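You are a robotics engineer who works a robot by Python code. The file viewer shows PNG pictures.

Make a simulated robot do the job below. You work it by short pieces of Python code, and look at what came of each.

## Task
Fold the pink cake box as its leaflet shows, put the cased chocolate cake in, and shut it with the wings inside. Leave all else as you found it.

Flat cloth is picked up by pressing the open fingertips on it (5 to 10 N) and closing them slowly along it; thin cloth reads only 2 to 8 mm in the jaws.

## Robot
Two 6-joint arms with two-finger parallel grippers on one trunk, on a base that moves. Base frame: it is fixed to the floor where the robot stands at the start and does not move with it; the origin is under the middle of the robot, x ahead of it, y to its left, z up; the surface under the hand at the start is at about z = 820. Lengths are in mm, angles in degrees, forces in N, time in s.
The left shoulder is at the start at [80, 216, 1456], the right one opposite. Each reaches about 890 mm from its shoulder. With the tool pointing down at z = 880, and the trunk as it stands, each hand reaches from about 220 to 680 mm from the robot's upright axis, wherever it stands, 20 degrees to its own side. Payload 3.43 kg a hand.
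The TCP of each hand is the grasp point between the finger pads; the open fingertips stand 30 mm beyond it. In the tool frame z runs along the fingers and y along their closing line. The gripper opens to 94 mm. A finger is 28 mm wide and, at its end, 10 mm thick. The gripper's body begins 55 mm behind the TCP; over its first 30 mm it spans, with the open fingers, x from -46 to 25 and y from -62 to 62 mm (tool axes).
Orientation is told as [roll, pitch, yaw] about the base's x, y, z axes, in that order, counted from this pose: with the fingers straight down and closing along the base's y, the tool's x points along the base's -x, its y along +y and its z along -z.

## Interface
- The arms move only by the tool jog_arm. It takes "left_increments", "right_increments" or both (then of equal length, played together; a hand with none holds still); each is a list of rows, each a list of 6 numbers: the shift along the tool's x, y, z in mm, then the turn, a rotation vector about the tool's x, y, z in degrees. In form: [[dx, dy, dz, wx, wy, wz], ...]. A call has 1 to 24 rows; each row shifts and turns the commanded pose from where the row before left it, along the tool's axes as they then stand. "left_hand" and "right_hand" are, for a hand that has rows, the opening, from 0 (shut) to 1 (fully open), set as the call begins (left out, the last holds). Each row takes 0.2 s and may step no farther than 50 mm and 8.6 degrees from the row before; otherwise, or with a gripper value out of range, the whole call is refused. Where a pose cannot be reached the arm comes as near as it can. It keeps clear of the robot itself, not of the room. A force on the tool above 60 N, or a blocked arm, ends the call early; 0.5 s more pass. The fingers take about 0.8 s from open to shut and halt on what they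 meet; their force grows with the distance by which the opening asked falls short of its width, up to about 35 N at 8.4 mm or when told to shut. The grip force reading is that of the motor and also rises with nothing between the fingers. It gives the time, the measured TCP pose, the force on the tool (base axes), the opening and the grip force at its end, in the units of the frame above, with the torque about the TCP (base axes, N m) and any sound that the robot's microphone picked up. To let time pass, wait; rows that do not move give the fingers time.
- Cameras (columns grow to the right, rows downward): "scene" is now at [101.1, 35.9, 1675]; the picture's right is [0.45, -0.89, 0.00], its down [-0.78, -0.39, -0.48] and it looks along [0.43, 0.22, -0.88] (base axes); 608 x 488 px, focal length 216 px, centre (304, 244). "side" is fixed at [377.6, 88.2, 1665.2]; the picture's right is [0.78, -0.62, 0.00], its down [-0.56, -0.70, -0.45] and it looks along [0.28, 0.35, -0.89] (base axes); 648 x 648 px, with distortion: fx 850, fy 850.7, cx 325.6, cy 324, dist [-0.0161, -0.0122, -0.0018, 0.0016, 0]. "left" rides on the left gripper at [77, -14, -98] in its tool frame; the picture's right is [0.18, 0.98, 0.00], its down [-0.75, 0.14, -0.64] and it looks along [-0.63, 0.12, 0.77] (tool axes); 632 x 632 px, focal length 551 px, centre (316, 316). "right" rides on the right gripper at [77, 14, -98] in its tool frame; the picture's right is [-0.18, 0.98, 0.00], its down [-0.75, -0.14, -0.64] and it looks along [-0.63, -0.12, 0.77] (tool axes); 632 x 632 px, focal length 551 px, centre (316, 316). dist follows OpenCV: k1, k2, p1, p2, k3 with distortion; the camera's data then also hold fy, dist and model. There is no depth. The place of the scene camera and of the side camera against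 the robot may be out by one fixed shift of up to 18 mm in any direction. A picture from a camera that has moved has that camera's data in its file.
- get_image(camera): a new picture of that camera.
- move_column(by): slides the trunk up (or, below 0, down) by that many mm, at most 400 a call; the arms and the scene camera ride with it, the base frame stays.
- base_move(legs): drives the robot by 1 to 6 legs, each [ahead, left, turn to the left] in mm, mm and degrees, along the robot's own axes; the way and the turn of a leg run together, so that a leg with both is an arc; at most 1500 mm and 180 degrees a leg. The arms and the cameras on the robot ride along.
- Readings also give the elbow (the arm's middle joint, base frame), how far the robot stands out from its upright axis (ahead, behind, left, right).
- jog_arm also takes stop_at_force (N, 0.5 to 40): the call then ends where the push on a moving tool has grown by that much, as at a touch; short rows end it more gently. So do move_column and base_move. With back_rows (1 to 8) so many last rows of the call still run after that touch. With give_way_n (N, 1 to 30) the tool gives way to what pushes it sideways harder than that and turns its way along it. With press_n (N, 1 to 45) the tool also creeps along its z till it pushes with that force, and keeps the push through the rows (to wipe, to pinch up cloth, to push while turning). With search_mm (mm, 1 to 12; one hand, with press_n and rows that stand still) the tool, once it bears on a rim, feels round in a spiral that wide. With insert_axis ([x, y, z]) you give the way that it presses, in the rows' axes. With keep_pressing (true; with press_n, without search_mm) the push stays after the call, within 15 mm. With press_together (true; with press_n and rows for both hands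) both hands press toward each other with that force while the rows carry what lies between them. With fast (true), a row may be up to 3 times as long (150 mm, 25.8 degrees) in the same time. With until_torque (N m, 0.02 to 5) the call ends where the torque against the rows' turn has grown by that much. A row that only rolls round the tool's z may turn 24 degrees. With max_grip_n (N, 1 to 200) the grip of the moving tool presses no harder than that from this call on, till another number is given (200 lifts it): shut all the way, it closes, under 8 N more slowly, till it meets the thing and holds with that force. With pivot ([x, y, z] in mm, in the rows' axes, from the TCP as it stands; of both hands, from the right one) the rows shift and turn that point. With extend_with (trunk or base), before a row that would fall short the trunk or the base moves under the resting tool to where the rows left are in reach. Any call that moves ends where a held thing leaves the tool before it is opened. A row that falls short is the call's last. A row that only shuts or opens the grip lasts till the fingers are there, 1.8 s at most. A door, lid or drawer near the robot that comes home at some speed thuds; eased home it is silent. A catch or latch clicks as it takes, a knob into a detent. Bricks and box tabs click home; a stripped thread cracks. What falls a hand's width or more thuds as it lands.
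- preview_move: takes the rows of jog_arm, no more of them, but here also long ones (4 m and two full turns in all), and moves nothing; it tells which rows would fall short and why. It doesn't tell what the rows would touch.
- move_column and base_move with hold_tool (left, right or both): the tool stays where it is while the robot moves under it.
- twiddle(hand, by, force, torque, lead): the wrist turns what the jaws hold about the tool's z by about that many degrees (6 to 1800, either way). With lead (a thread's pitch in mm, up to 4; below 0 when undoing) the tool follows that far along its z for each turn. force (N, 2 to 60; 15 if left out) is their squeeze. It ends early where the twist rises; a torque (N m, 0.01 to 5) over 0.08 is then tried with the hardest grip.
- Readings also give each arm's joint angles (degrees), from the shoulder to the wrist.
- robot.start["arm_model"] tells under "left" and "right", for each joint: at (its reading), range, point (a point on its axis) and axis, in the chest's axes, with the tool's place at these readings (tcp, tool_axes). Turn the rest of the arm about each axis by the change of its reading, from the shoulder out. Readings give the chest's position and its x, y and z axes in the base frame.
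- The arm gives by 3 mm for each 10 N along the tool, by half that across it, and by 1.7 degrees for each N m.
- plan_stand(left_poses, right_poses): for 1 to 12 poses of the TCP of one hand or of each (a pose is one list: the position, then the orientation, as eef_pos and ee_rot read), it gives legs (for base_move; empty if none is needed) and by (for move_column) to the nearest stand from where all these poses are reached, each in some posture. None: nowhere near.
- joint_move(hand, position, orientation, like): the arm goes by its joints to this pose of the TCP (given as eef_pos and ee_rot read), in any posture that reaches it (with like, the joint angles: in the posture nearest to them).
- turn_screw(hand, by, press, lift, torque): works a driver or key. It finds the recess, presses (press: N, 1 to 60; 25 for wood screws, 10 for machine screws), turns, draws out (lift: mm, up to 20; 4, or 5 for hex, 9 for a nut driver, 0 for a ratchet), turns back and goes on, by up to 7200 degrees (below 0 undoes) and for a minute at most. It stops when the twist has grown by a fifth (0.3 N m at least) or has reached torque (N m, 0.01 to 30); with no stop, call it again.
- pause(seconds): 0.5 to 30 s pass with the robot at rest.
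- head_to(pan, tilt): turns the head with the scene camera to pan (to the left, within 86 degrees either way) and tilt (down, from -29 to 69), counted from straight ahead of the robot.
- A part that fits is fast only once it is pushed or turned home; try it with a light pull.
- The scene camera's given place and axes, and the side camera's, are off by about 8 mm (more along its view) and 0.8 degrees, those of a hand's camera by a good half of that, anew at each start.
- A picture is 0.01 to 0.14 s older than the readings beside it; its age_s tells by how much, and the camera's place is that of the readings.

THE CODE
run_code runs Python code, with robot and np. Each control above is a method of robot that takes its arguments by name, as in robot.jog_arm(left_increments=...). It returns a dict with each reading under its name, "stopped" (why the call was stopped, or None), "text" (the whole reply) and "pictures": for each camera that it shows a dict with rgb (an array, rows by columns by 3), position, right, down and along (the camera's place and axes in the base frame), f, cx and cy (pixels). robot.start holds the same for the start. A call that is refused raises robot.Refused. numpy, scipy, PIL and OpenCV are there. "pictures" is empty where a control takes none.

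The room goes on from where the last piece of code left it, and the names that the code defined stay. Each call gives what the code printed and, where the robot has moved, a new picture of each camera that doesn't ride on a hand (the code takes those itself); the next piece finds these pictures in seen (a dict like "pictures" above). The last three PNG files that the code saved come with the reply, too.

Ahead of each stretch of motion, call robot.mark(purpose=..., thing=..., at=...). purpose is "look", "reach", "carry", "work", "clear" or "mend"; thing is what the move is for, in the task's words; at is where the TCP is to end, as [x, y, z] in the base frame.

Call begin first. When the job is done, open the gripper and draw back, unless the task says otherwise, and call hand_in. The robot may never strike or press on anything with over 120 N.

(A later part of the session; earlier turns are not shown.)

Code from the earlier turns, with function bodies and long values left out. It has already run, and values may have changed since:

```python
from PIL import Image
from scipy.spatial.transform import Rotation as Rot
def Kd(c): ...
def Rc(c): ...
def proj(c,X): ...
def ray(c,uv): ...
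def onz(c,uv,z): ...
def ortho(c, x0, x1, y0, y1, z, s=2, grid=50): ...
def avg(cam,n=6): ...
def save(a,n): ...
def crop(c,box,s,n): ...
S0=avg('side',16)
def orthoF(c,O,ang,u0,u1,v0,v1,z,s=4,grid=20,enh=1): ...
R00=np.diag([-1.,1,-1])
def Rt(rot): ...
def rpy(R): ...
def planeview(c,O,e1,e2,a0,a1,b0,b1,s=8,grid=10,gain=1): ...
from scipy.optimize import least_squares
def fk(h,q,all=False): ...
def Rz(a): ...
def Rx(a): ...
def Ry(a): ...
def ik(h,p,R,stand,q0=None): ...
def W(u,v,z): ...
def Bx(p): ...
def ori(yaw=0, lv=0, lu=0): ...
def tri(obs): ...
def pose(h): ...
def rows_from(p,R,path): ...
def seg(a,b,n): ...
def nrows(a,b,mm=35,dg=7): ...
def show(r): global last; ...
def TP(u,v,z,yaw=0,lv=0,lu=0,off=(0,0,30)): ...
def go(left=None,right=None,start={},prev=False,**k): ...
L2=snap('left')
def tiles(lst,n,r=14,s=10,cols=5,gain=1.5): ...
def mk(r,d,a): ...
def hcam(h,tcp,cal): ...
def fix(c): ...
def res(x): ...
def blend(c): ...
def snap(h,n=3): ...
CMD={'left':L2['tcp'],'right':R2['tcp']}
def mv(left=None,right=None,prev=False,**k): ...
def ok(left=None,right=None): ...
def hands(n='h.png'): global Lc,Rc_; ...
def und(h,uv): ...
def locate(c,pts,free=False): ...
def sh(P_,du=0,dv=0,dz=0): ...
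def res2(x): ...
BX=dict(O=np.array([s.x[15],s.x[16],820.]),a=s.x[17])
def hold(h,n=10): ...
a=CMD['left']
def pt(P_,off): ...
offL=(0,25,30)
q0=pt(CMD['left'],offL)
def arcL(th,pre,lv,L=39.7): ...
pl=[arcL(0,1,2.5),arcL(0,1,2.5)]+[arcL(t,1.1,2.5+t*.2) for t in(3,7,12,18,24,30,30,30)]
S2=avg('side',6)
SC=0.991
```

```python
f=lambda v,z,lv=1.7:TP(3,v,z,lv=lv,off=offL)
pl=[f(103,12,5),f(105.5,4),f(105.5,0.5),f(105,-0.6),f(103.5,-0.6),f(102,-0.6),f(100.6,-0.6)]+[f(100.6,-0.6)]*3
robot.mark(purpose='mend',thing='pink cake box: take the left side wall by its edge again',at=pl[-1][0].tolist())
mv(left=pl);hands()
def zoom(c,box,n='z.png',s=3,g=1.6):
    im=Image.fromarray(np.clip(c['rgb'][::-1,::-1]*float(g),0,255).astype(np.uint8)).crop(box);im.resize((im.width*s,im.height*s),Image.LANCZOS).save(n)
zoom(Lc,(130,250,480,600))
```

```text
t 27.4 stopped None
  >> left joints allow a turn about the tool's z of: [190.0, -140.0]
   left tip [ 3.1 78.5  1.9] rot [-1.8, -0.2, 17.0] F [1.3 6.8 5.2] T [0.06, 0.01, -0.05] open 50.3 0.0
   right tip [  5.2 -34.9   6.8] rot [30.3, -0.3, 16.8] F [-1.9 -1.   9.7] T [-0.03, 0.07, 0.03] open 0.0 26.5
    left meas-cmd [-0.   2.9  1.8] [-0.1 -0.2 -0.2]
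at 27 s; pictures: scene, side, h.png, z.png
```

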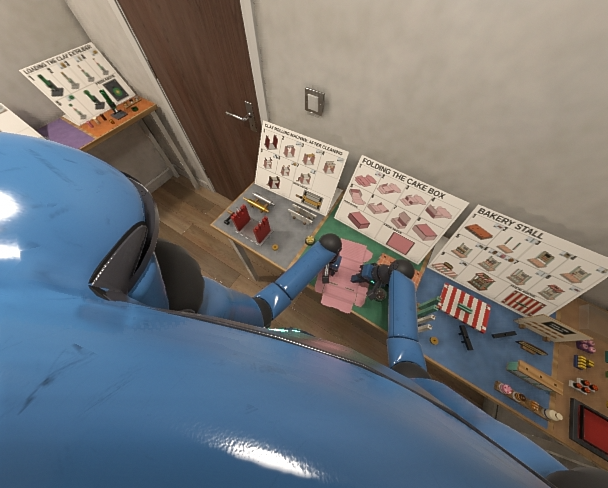

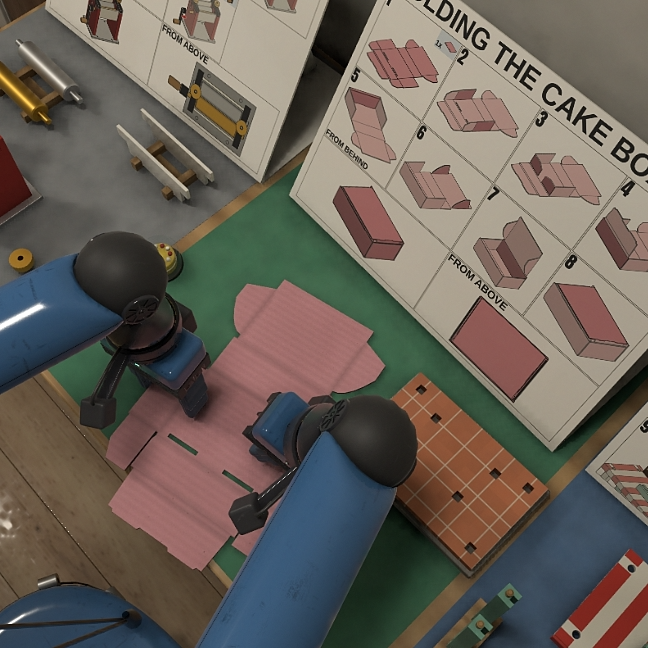

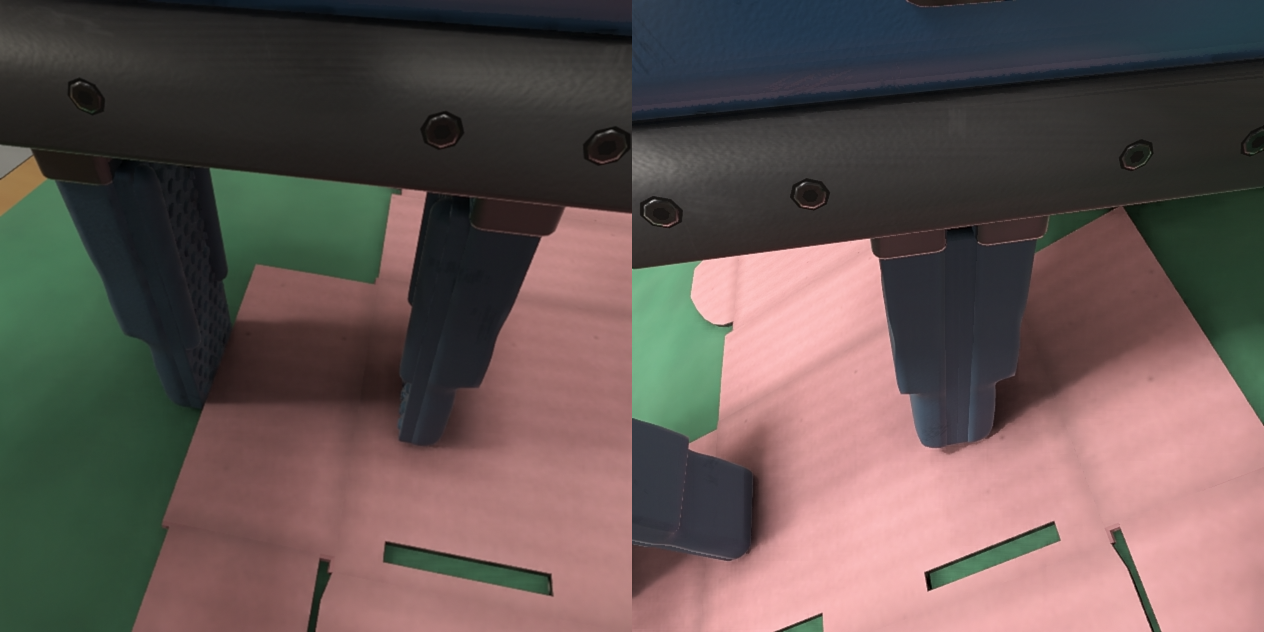

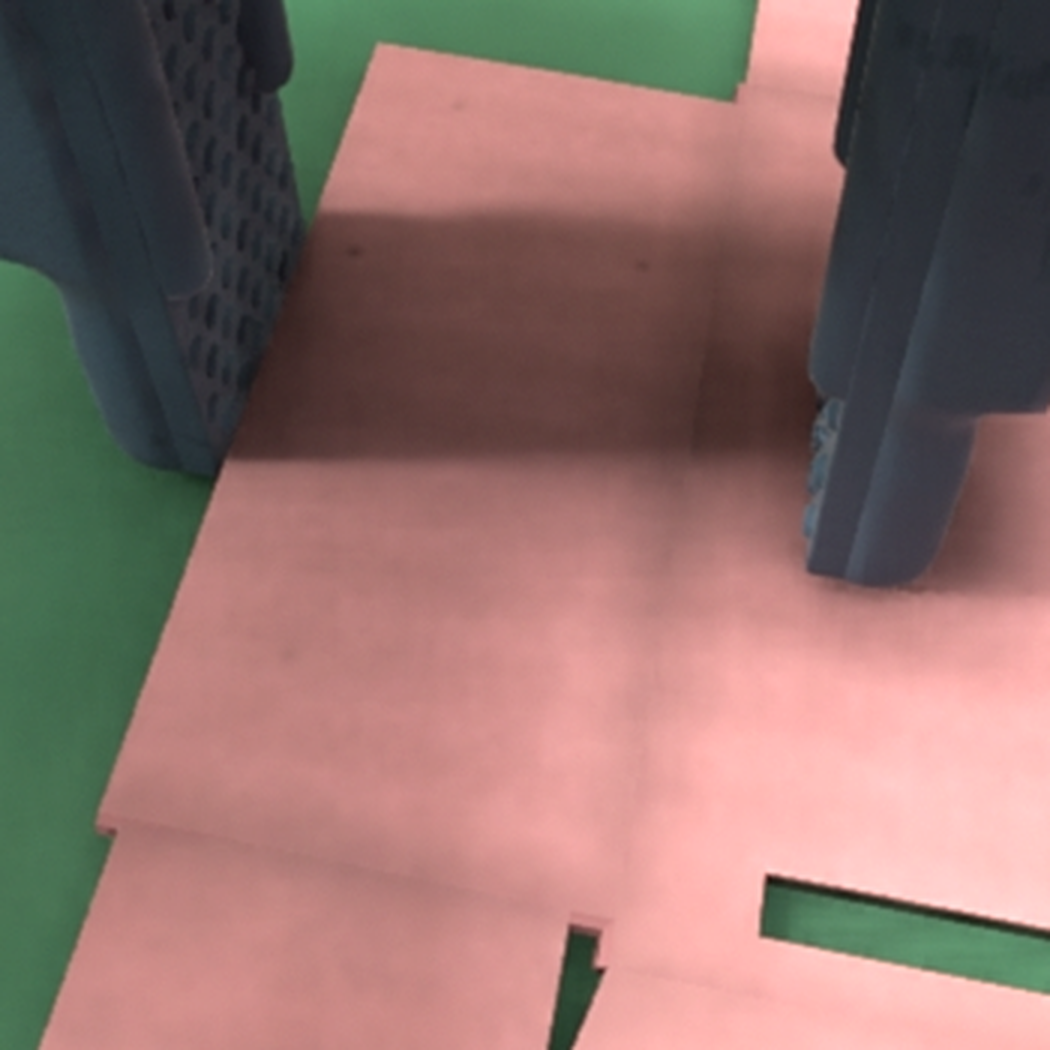

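```python
pl=[f(100.5,0.6),f(100.4,2),f(100.3,3.5),f(100.1,5.5)]+[f(100.1,5.5)]*3
robot.mark(purpose='work',thing='pink cake box: fold the left side wall up',at=pl[-1][0].tolist())
mv(left=pl);hands();zoom(Lc,(130,250,480,600))
```

```text
t 28.9 stopped None
  >> left joints allow a turn about the tool's z of: [190.0, -140.0]
   left tip [ 3.2 77.6  6.4] rot [-1.7, -0.1, 17.0] F [ 0.8  3.8 -0.2] T [0.09, 0.02, 0.02] open 50.9 1.6
   right tip [  5.2 -35.1   6.8] rot [30.3, -0.3, 16.8] F [-1.6 -1.4 10. ] T [0.05, 0.08, 0.03] open 0.0 27.1
    left meas-cmd [0.1 2.5 0.2] [-0.  -0.1 -0.2]
at 29 s; pictures: scene, side, h.png, z.png
```

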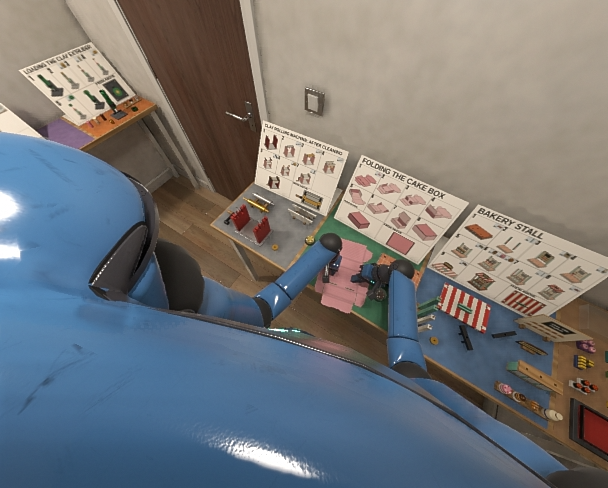

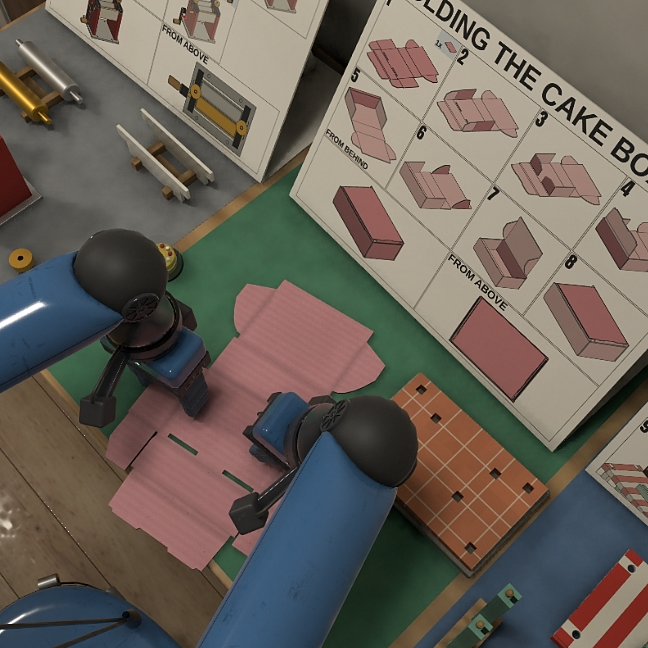

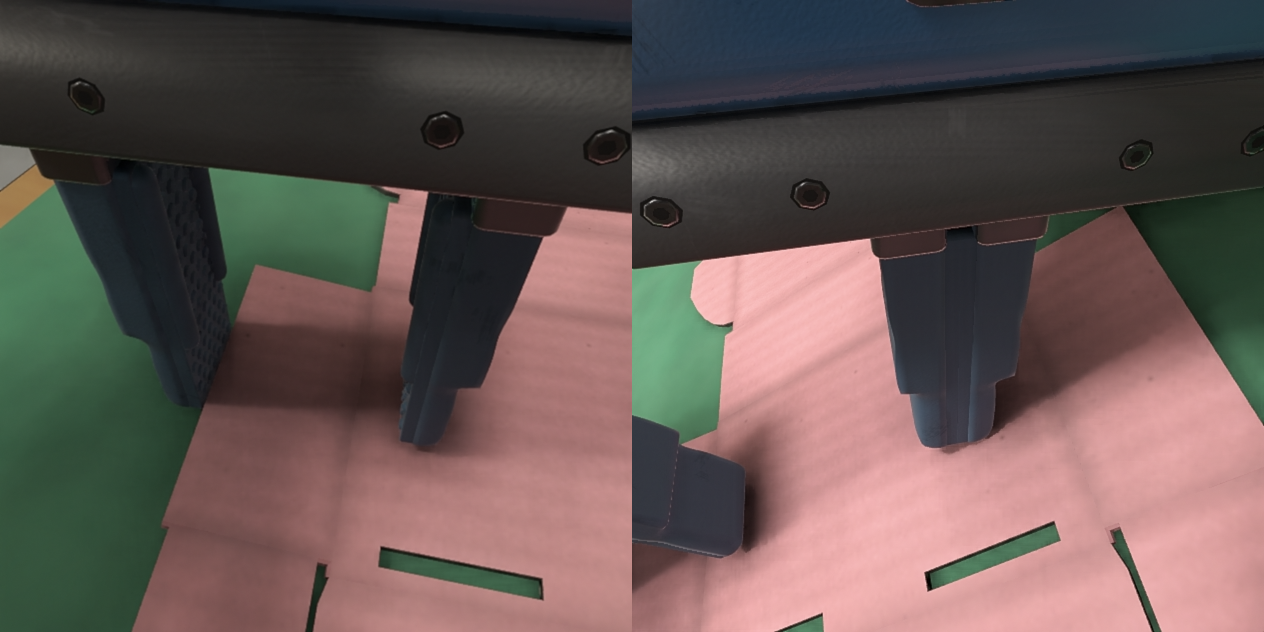

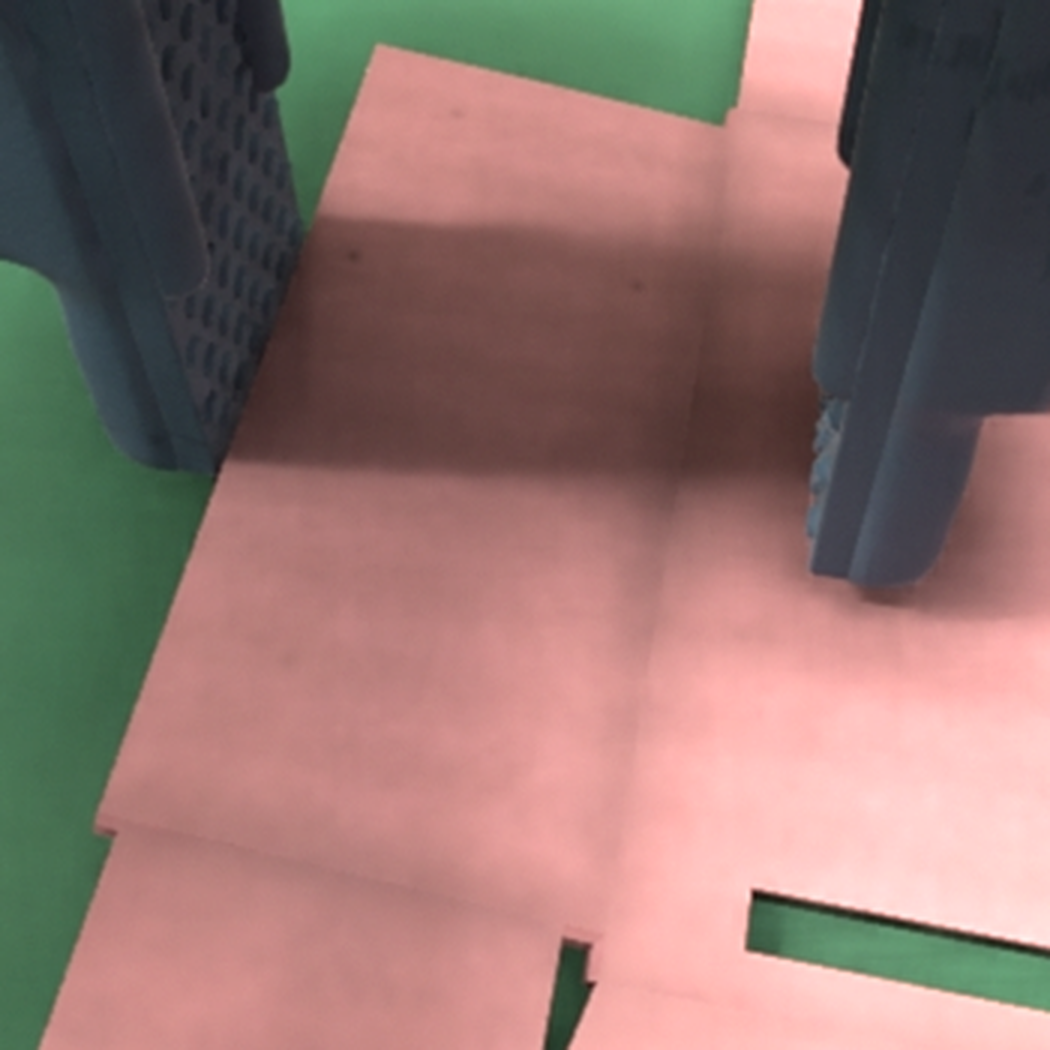

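```python
def arcL(th,lv=1.7,ph=2.8,pv=1.0,L=39.7):
    t=np.radians(th);return TP(3,63+L*np.cos(t)-ph,1.0+(L-pv)*np.sin(t),lv=lv,off=offL)
pl=[arcL(t) for t in(10,15,21,27,33,39,45,45,45)]
mv(left=pl);hands();zoom(Lc,(130,250,480,600))
```

```text
t 31.7 stopped None
  >> left joints allow a turn about the tool's z of: [190.0, -140.0]
   left tip [ 3.4 62.3 29.9] rot [-1.8, -0.2, 17.0] F [ 0.   0.  -0.3] T [0.0, 0.02, 0.03] open 50.4 0.2
   right tip [  5.2 -35.    6.8] rot [30.4, -0.3, 16.8] F [-1.  -0.3  9.6] T [0.04, 0.07, 0.02] open 0.0 27.1
    left meas-cmd [ 0.3 -0.9  0.8] [-0.1 -0.2 -0.2]
at 32 s; pictures: scene, side, h.png, z.png
```

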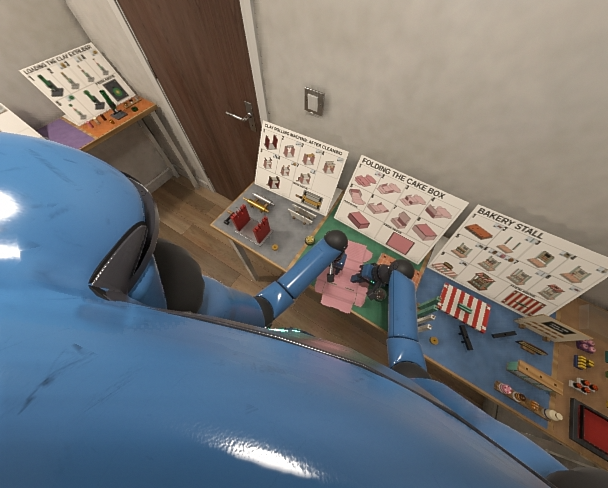

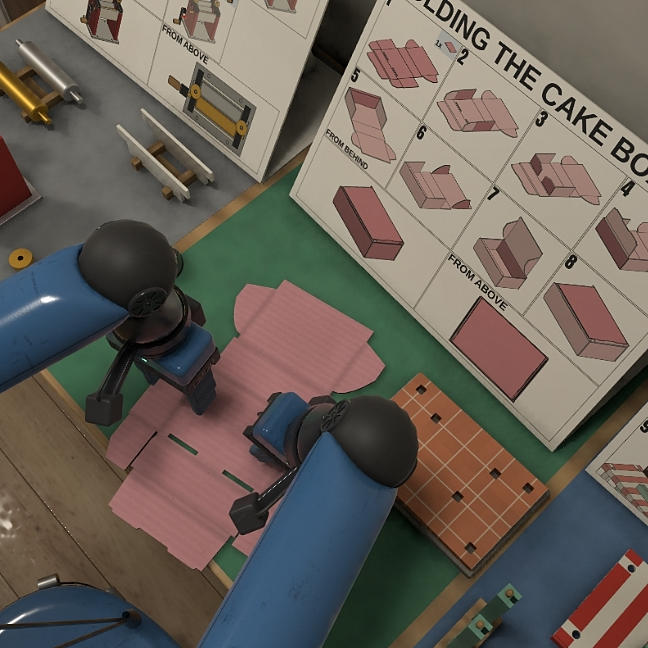

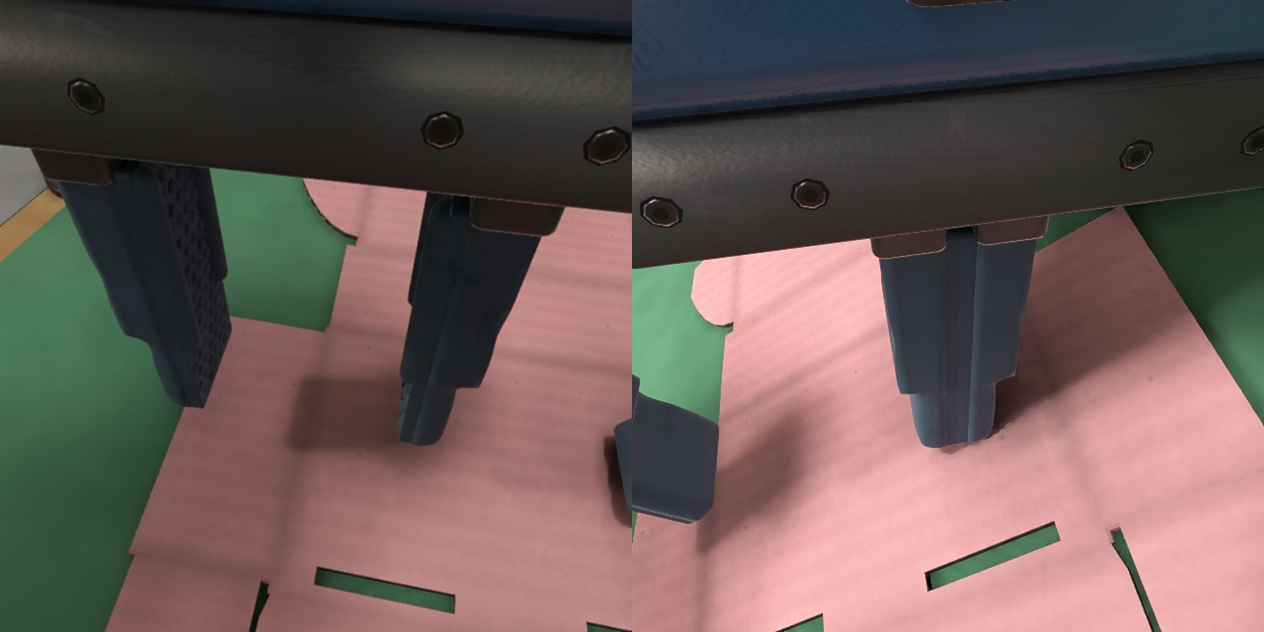

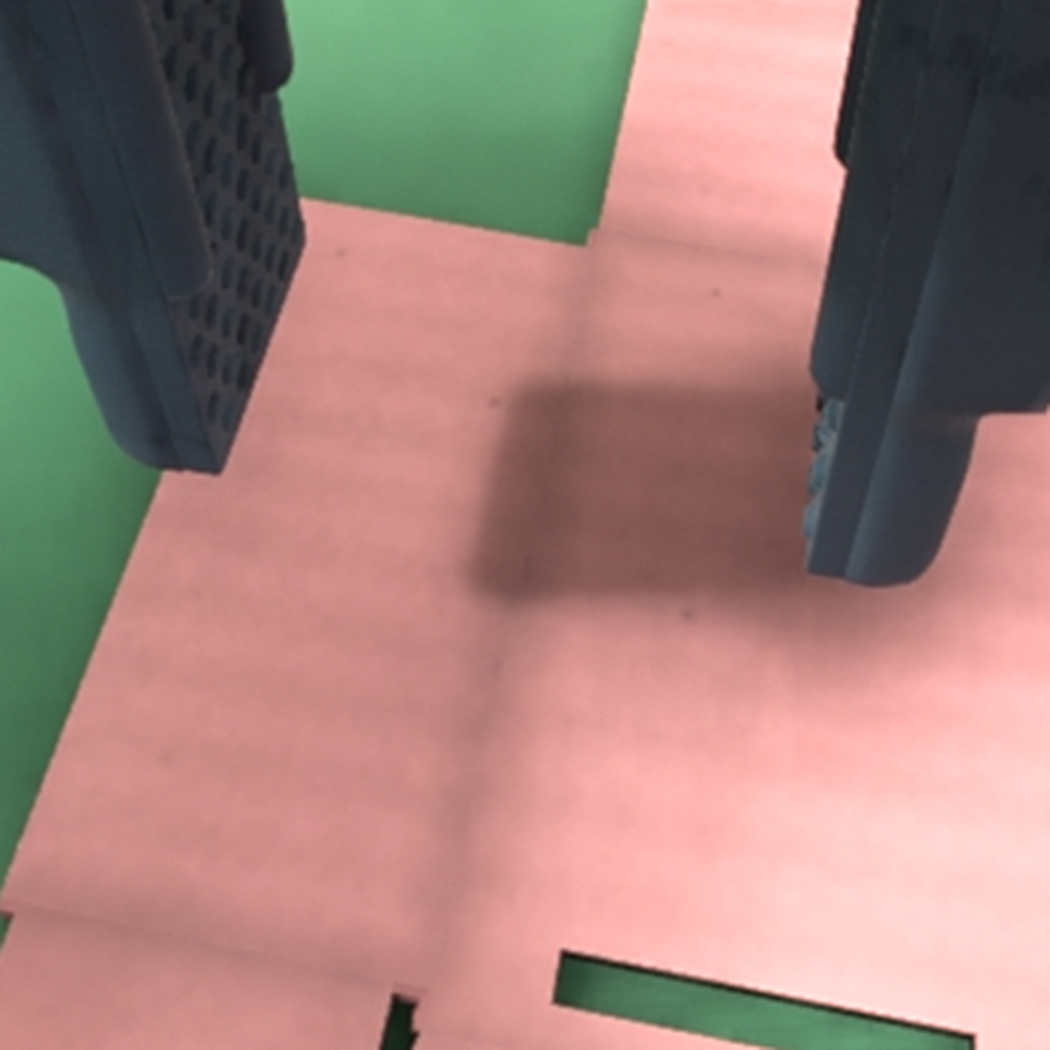

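```python
def T2(u,v,z,yaw=0,lv=0,lu=0,off=(0,0,30)):
    R=Rz(BX['a'])@Rx(-lv)@Rz(yaw)@Ry(lu)@R00;return (W(u,v,z)-R@np.array(off,float),R)
offA=(-14,25,30)
f=lambda v,z,lu=0,yaw=-0.8,lv=2.3:T2(17,v,z,yaw,lv,lu,offA)
pl=[f(99,19),f(105,8),f(105.5,2),f(104.8,0.1),f(103,0),f(101.4,0),f(100.2,0.1),f(100,0.3)]
pl+=[f(100,1.8,-1),f(99.9,3.5,-4),f(99.7,5.3,-7.5,-0.7),f(99.4,7,-11,-0.3),f(99,8.7,-14.5,0.3),f(98.9,10.3,-18,1)]
pl+=[pl[-1]]*2
robot.mark(purpose='mend',thing='pink cake box: take the left side wall by its edge again',at=pl[-1][0].tolist())
if ok(pl): mv(left=pl);hands();zoom(Lc,(130,250,480,600))
```

```text
PREVIEW every row is in reach
t 35.0 stopped None
  >> left joints allow a turn about the tool's z of: [200.0, -140.0]
   left tip [ 2.6 78.4  6.9] rot [-1.5, -18.1, 18.7] F [-0.9  6.2  0.1] T [0.22, 0.03, 0.02] open 51.4 3.5
   right tip [  5.2 -36.    5.9] rot [30.2, -0.3, 16.8] F [-1.7 -3.   9. ] T [-0.04, 0.06, 0.07] open 0.0 27.4
    left meas-cmd [-1.6  4.5 -0.1] [ 0.9 -0.1  0. ]
at 35 s; pictures: scene, side, h.png, z.png
```

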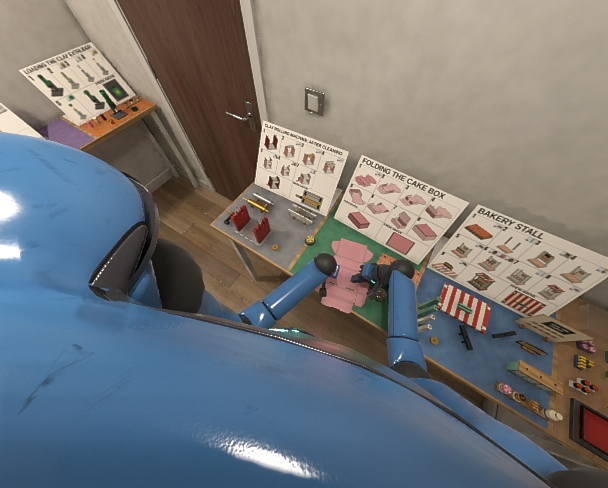

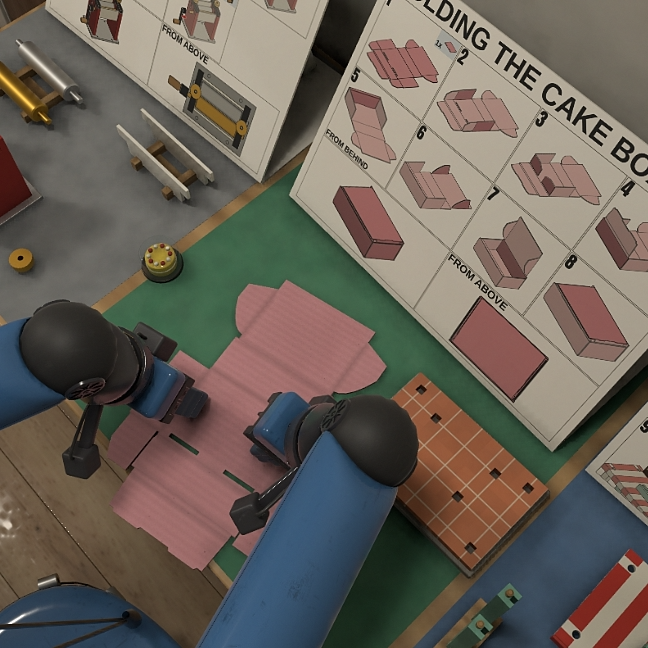

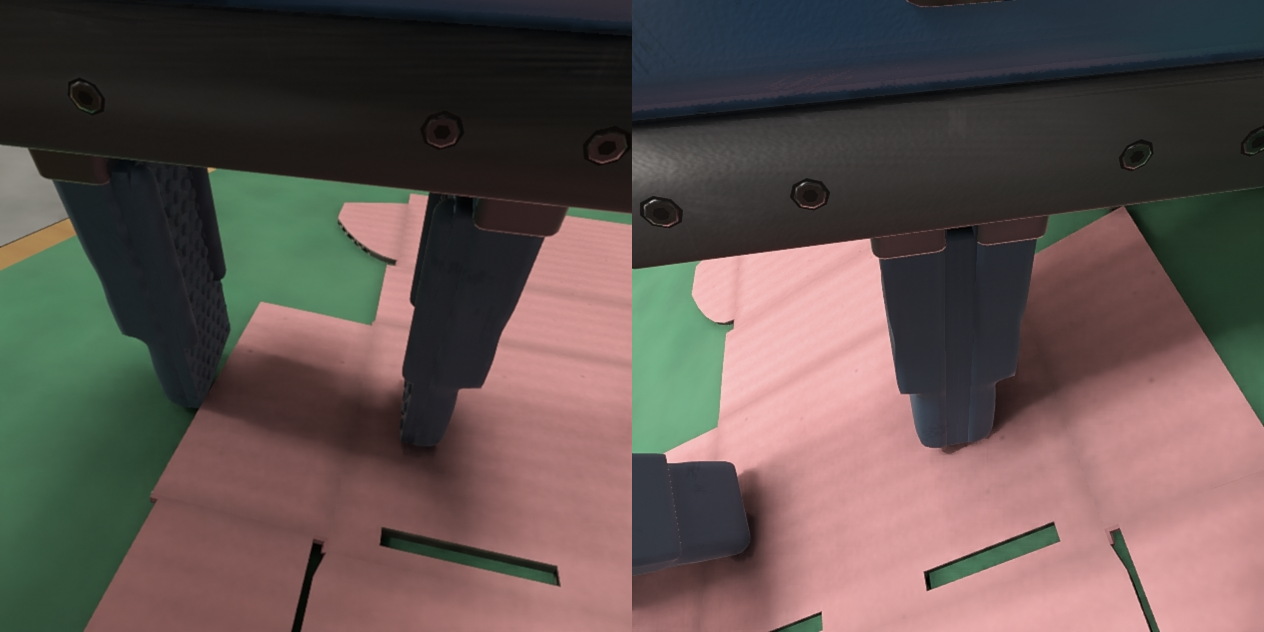

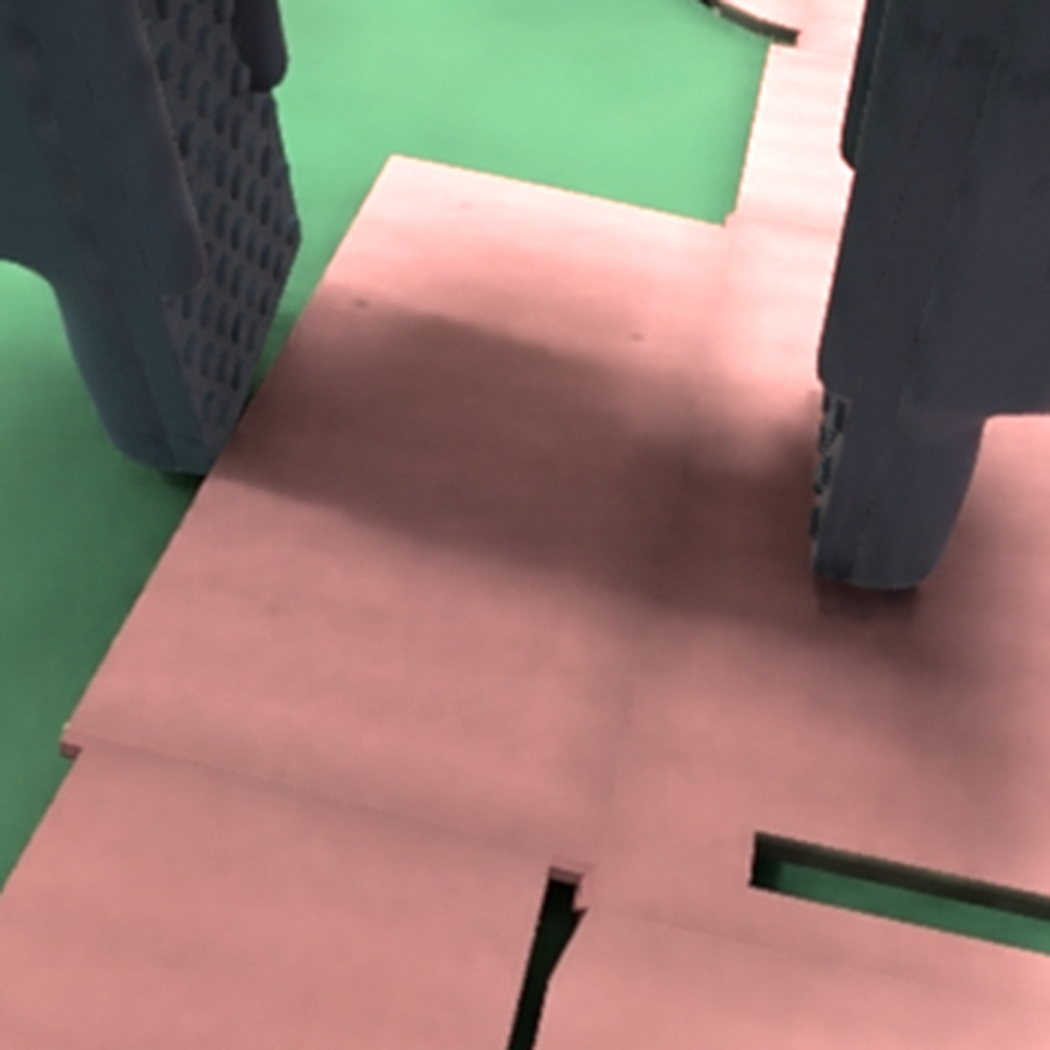

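```python
TH=1.8
# panel: parent, hinge point(u,v), axis (positive = folds up), outline
def mir(P_): return [(u,-v) for u,v in P_]
wall=[(43,65),(43,105),(-43,105),(-43,65)];ear=[(-43,68),(-43,103),(-75,103),(-94.5,93.5),(-94.5,68)]
wing=[(97,60),(98,68),(104,75),(116,84),(132,92.5),(153,92.5),(165,60)]
PAN={'base':(None,None,None,[(45.5,65),(45.5,-65),(-45.5,-65),(-45.5,65)]),
'wl':('base',(0,65),(1,0,0),wall),'wr':('base',(0,-65),(-1,0,0),mir(wall)),
'el':('wl',(-43,0),(0,1,0),ear),'er':('wr',(-43,0),(0,1,0),mir(ear)),
'front':('base',(-45.5,0),(0,1,0),[(-45.5,65),(-87,66),(-87,-66),(-45.5,-65)]),
'strip':('front',(-87,0),(0,1,0),[(-87,62),(-93,62),(-93,-62),(-87,-62)]),
'inner':('strip',(-93,0),(0,1,0),[(-93,62),(-131.5,59.5),(-131.5,53),(-134.5,51),(-134.5,19),(-131.5,17.5),(-131.5,-17.5),(-134.5,-19),(-134.5,-51),(-131.5,-53),(-131.5,-59.5),(-93,-62)]),
'back':('base',(45.5,0),(0,-1,0),[(45.5,65),(91,65),(91,-65),(45.5,-65)]),
'lid':('back',(91,0),(0,-1,0),[(91,60.5),(181,60.5),(181,-60.5),(91,-60.5)]),
'gl':('lid',(0,60.5),(1,0,0),wing),'gr':('lid',(0,-60.5),(-1,0,0),mir(wing))}
ANG={k:0. for k in PAN if k!='base'}
def pp(name,q,ang=None):
    ang=ang or ANG
    X=np.array([q[0]*SC,q[1]*SC,TH if len(q)<3 else q[2]],float)
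    while name!='base':
        par,hp,ax,_=PAN[name];H=np.array([hp[0]*SC,hp[1]*SC,TH/2])
        X=H+Rot.from_rotvec(np.array(ax)*np.radians(ang[name])).apply(X-H);name=par
    return X
def fitbox(obs,free,tilt=0.3,zsig=1.0,xy=30):
    # obs: list of (picture, panel, (u,v), displayed px)
    def f(x):
        ang=dict(ANG);ang.update(zip(free,x[6:]));Rb=Rz(x[3])@Rx(x[4])@Ry(x[5]);o=[]
        for c,n,q,uv in obs:
            X=W(*(x[:3]+Rb@pp(n,q,ang)))
            o+=list(proj(fix(c),X)-und(c['hand'],uv)) if 'hand' in c else list(proj(c,X)-uv)
        return np.r_[o,x[4:6]/tilt,x[2]/zsig,x[:2]/xy]
    s=least_squares(f,np.r_[np.zeros(6),[ANG[k] for k in free]]);print('pose',s.x[:6].round(2),dict(zip(free,s.x[6:].round(1))),'rms',np.sqrt(np.mean(s.fun**2)).round(2));return s.x
z3=lambda a,b:(130+(a+.5)/3-.5,250+(b+.5)/3-.5)
x=fitbox([(Lc,'wl',(43,105),z3(391,154)),(Lc,'wl',(43,65),z3(724,226)),(Lc,'wl',(-43,105),z3(60,739)),(Lc,'base',(-36.8,53.7),z3(756,829)),(Lc,'base',(-41.3,53.8),z3(749,886)),(Lc,'base',(-41.4,17),(560,586)),(Lc,'base',(-36.8,17),(557,565)),(Lc,'lid',(181,60),(410,194))],['wl'])
e=W(*(x[:3]+pp('wl',(-10,105),dict(ANG,wl=x[6]))));print('edge in tool',Lc['tcp'][1].T@(e-Lc['tcp'][0]))
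```

```text
pose [ 0.53 -1.12  0.22 -0.43 -0.08  0.17] {'wl': np.float64(2.0)} rms 0.62
edge in tool [12.5208497  26.11644241 28.90983316]
at 35 s; pictures: none, as the robot has not moved
```

```python
offB=(14,25,30)
qB=pt(CMD['left'],offB);print(qB)
g=lambda v,z,lu,yaw,lv=2.3:T2(qB[0],v,z,yaw,lv,lu,offB)
v0=qB[1]
pl=[g(v0,2.6,-15,2.5),g(v0+.1,3.6,-10,3.5),g(v0+.2,4.6,-5,3.5),g(v0+.2,5.6,0,3.5),g(v0+.2,6.6,5,3.5),g(v0+.1,7.4,9,3.5),g(v0,8,12,3)]
pl+=[pl[-1]]*2
robot.mark(purpose='work',thing='pink cake box: fold the left side wall up',at=pl[-1][0].tolist())
if ok(pl): mv(left=pl);hands();zoom(Lc,(130,250,480,600))
```

```text
[-9.62552664 98.08838474  1.6731459 ]
PREVIEW every row is in reach
t 36.9 stopped None
  >> left joints allow a turn about the tool's z of: [190.0, -140.0]
   left tip [ 5.1 72.7  7. ] rot [-2.3, 12.2, 19.8] F [ 0.1 -0.3  0.9] T [0.03, 0.05, -0.01] open 50.4 0.0
   right tip [  5.4 -36.3   5.9] rot [30.3, -0.4, 16.6] F [-0.7 -3.   9.4] T [0.02, 0.04, -0.04] open 0.0 27.6
    left meas-cmd [-0.2 -1.1  0.9] [0.  0.1 0. ]
at 37 s; pictures: scene, side, h.png, z.png
```

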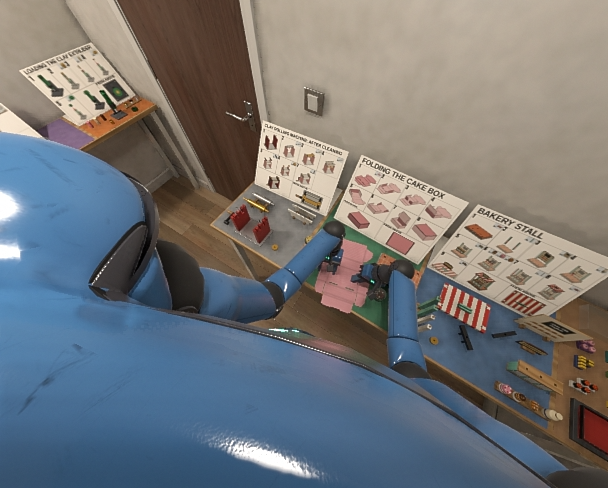

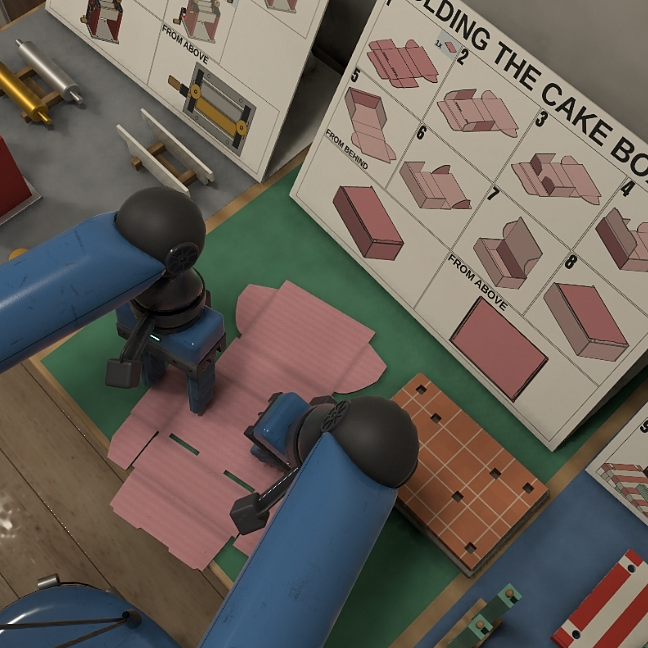

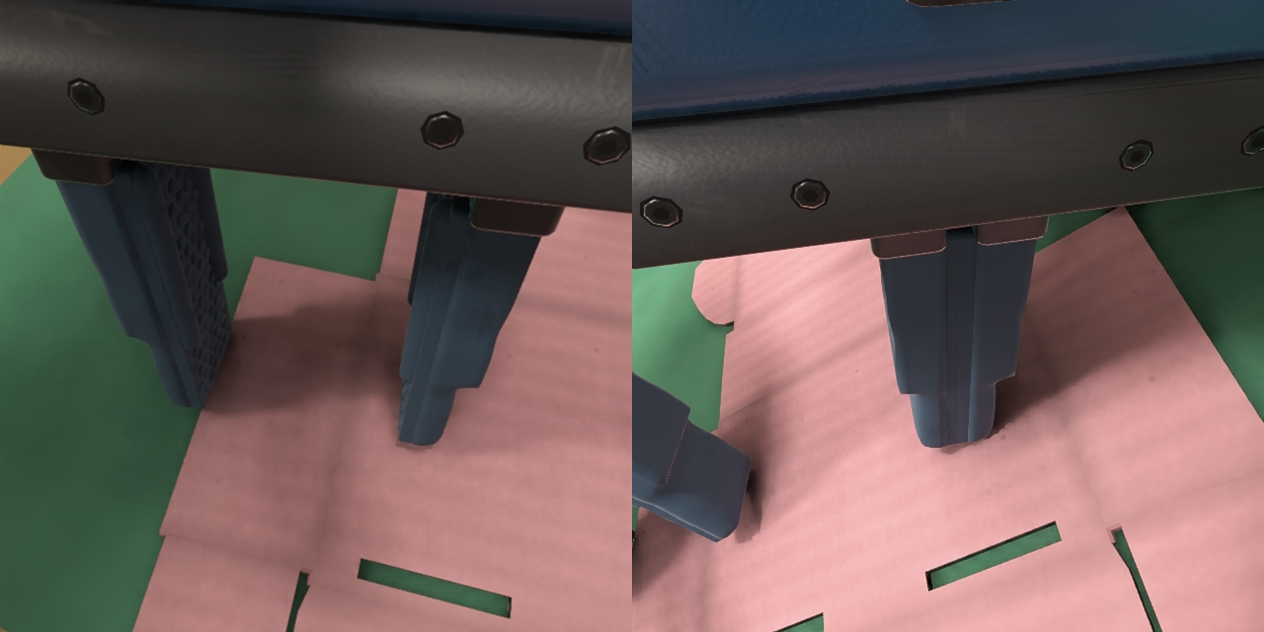

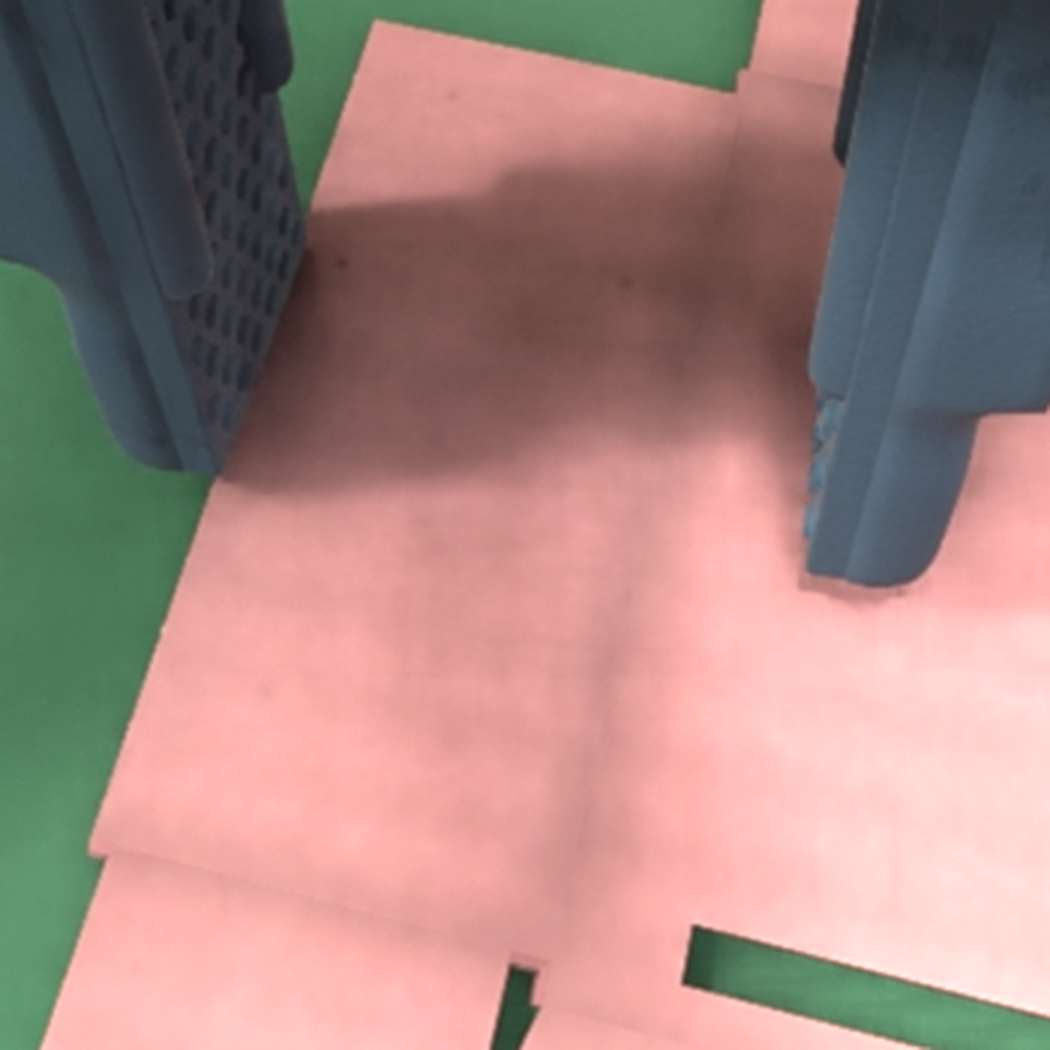

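```python
BX0=dict(BX)
e1=onz(S0,(22,352),820)+[5.2,-.3,0];e2=onz(S0,(281,647),820)+[5.2,-.3,0];print(e1,e2)
print([onz(fix(L2),uv,820).round(1) for uv in[(632,108),(425,0),(632,135),(380,0)]])
BX=dict(O=np.array([405,385,820.]),a=4.8)
stand=(64,278,10.2,1456)
for h,P_ in [('left',T2(-42,97,-14,0,35)),('left',T2(-42,50,20,0,45)),('right',T2(-42,-97,-14,0,-35)),('right',T2(-80,-75,10,0,-10)),('left',T2(-80,75,10,0,10)),('left',T2(-130,0,-12,-90,0,0)),('left',TP(-130,0,-12,-90,0,-30)),('left',TP(-130,0,-12,0,0,-30)),('left',TP(-45,0,80,-90,0,-20)),('left',TP(-45,0,80,-90,0,0)),('right',TP(25,-20,5,0,-25,25))]:
    print(h,pt(P_,(0,0,30)).round(),*ik(h,*P_,stand),robot.preview_move(**{h+'_increments':rows_from(*CMD[h],[P_])})['text'])
BX=dict(BX0)
save(ortho(S0,330,450,150,650,820,3,10)[:, :],'o.png')
```

```text
[365.9337031  600.84841378 820.        ] [403.54008838 181.04501488 820.        ]
[array([372.5, 569.7, 820. ]), array([380.2, 480.8, 820. ]), array([379.8, 578. , 820. ]), array([387.3, 467.7, 820. ])]
left [-42.  97. -14.] [ 14. -12.  92.  33. -92. -22.] 0.0 every row is in reach
left [-42.  50.  20.] [ 11. -14.  94.  43. -94. -18.] 0.0 every row is in reach
right [-42. -97. -14.] [ -9. -20.  97.  36. -72.   5.] 0.0 every row is in reach
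right [-80. -75.  10.] [-40. -18. 108.   7. -83.  45.] 0.0 every row is in reach
left [-80.  75.  10.] [-13. -23. 111.  10. -87.   7.] 0.0 every row is in reach
left [-130.   -0.  -12.] [-47. -22. 107.   0. -85. -48.] 0.0 every row is in reach
left [-130.   -0.  -12.] [-79. -30. 106. -31. -70.  -7.] 0.0 left hand would fall short: row 1 (row 1: the arm would meet the robot's body; short by 37.0 mm and 17.0 degrees; no clear posture reaches the last pose from here; it does with the base -100.0 mm ahead and 0.0 to the left; it does with the tool turned by [-10.0, 10.0, -5.0] degrees about the base axes; with extend_with the robot looks for a place from which the rows are in reach)
left [-130.   -0.  -12.] [-79. -30. 106. -31. -70.  83.] 0.0 left hand would fall short: row 1 (row 1: the arm would meet the robot's body; short by 31.0 mm and 6.0 degrees; no clear posture reaches the last pose from here; it does with the base -100.0 mm ahead and 0.0 to the left; it does with the tool turned by [-20.0, 20.0, -11.0] degrees about the base axes; with extend_with the robot looks for a place from which the rows are in reach)
left [-45.  -0.  80.] [-47. -22. 121. -13. -84. -49.] 0.0 every row is in reach
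left [-45.  -0.  80.] [ -36.  -11.  115.    0. -104.  -60.] 0.0 every row is in reach
right [ 25. -20.   5.] [-19.   9.  72.  33. -93.  28.] 0.0 every row is in reach
at 37 s; pictures: scene, side, o.png
```

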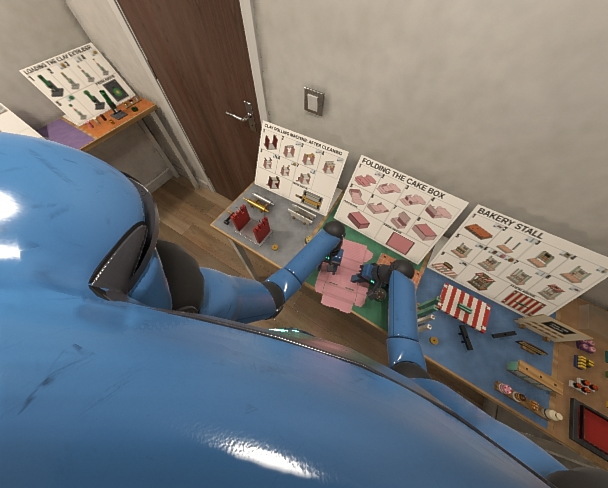

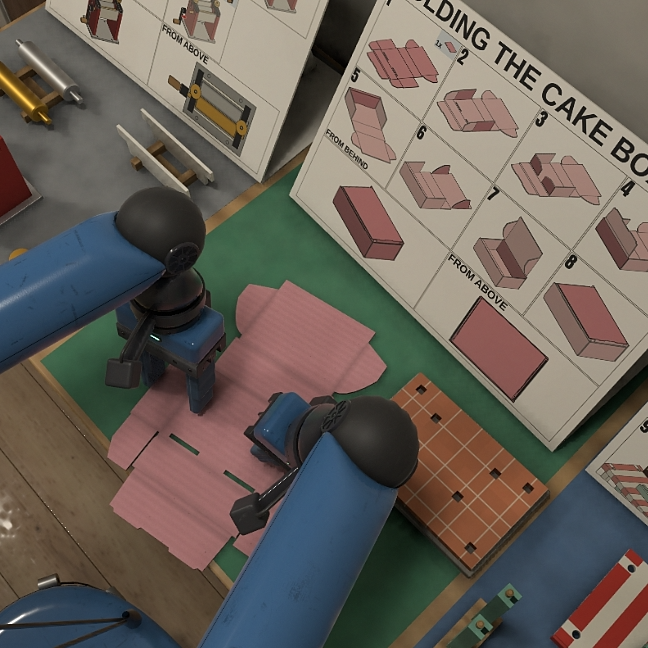

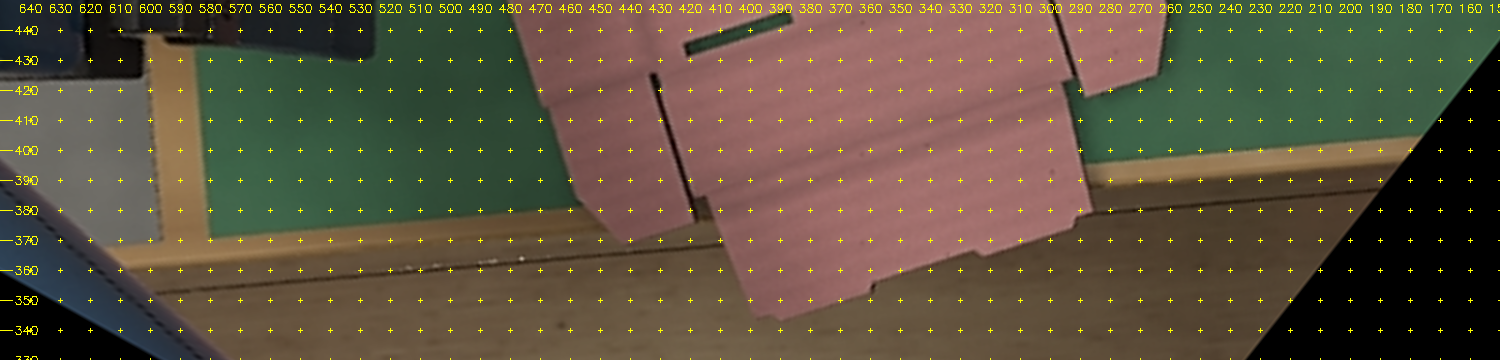

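```python
BX['O']=W(0.3,-1.1,0)
a=T2(5,76,12,0,14,5);b=T2(5,75,7.6,0,30)
pl=seg(CMD['left'],a,3)+seg(a,T2(5,75,10,0,30),3)+[b]
robot.mark(purpose='reach',thing='pink cake box',at=b[0].tolist())
mv(left=pl,left_hand=0)
hold('left',6)
CMD['right']=pose('right')
def rigid(P_,O0,a0,O1,a1,ts):
    return [((O0+(O1-O0)*t)+Rz((a1-a0)*t)@(P_[0]-O0),Rz((a1-a0)*t)@P_[1]) for t in ts]
def ease(n): t=np.arange(1,n+1)/n;return t*t*(3-2*t)
O1=np.array([405,388,820.]);ts=ease(12)
pl=rigid(CMD['left'],BX['O'],BX['a'],O1,4.9,ts);pr=rigid(CMD['right'],BX['O'],BX['a'],O1,4.9,ts)
if ok(pl,pr):
    robot.mark(purpose='carry',thing='pink cake box: slide it to the table edge',at=pl[-1][0].tolist())
    BX=dict(O=O1,a=4.9)
    mv(pl,pr,press_n=7);hands()
```

```text
t 38.6 stopped None
  >> left joints allow a turn about the tool's z of: [170.0, -160.0]
   left tip [ 6.  75.1  9.4] rot [-29.9, 0.2, 17.3] F [-0.7  0.6  0.7] T [0.0, 0.01, 0.0] open 0.0 24.0
   right tip [  5.1 -35.1   5.9] rot [30.3, -0.4, 16.7] F [-2.2 -2.4  9.3] T [0.04, 0.05, 0.0] open 0.0 27.0
    left meas-cmd [1.1 0.  1.8] [0.1 0.2 0.1]
t 39.3 stopped None
  >> left joints allow a turn about the tool's z of: [170.0, -160.0]
   left tip [ 5.2 75.3  6.5] rot [-30.1, 0.0, 17.1] F [-2.5 -0.4  5.9] T [-0.06, 0.02, 0.03] open 0.0 23.4
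   right tip [  5.1 -35.2   6. ] rot [30.3, -0.5, 16.7] F [ 0.4 -1.9  8.4] T [0.0, -0.01, 0.02] open 0.0 27.6
    left meas-cmd [ 0.2  0.3 -1.1] [-0.1  0.  -0.1]
PREVIEW every row is in reach
t 42.1 stopped None
  >> left joints allow a turn about the tool's z of: [160.0, -180.0]
  >> right joints allow a turn about the tool's z of: [150.0, -190.0]
   left tip [ 9.2 74.3  6.9] rot [-30.1, -0.5, 5.0] F [4.7 1.9 8.7] T [0.0, -0.14, 0.08] open 0.0 23.1
   right tip [  4.1 -37.8   6.4] rot [29.9, -0.3, 4.7] F [ 2.4 -2.7  5. ] T [-0.05, -0.08, 0.01] open 0.0 26.9
    left meas-cmd [ 3.8 -0.9  0.4] [-0.  -0.5  0.2]
    right meas-cmd [-0.8 -2.4  0.5] [-0.4  0.2  0.3]
at 42 s; pictures: scene, side, h.png
```

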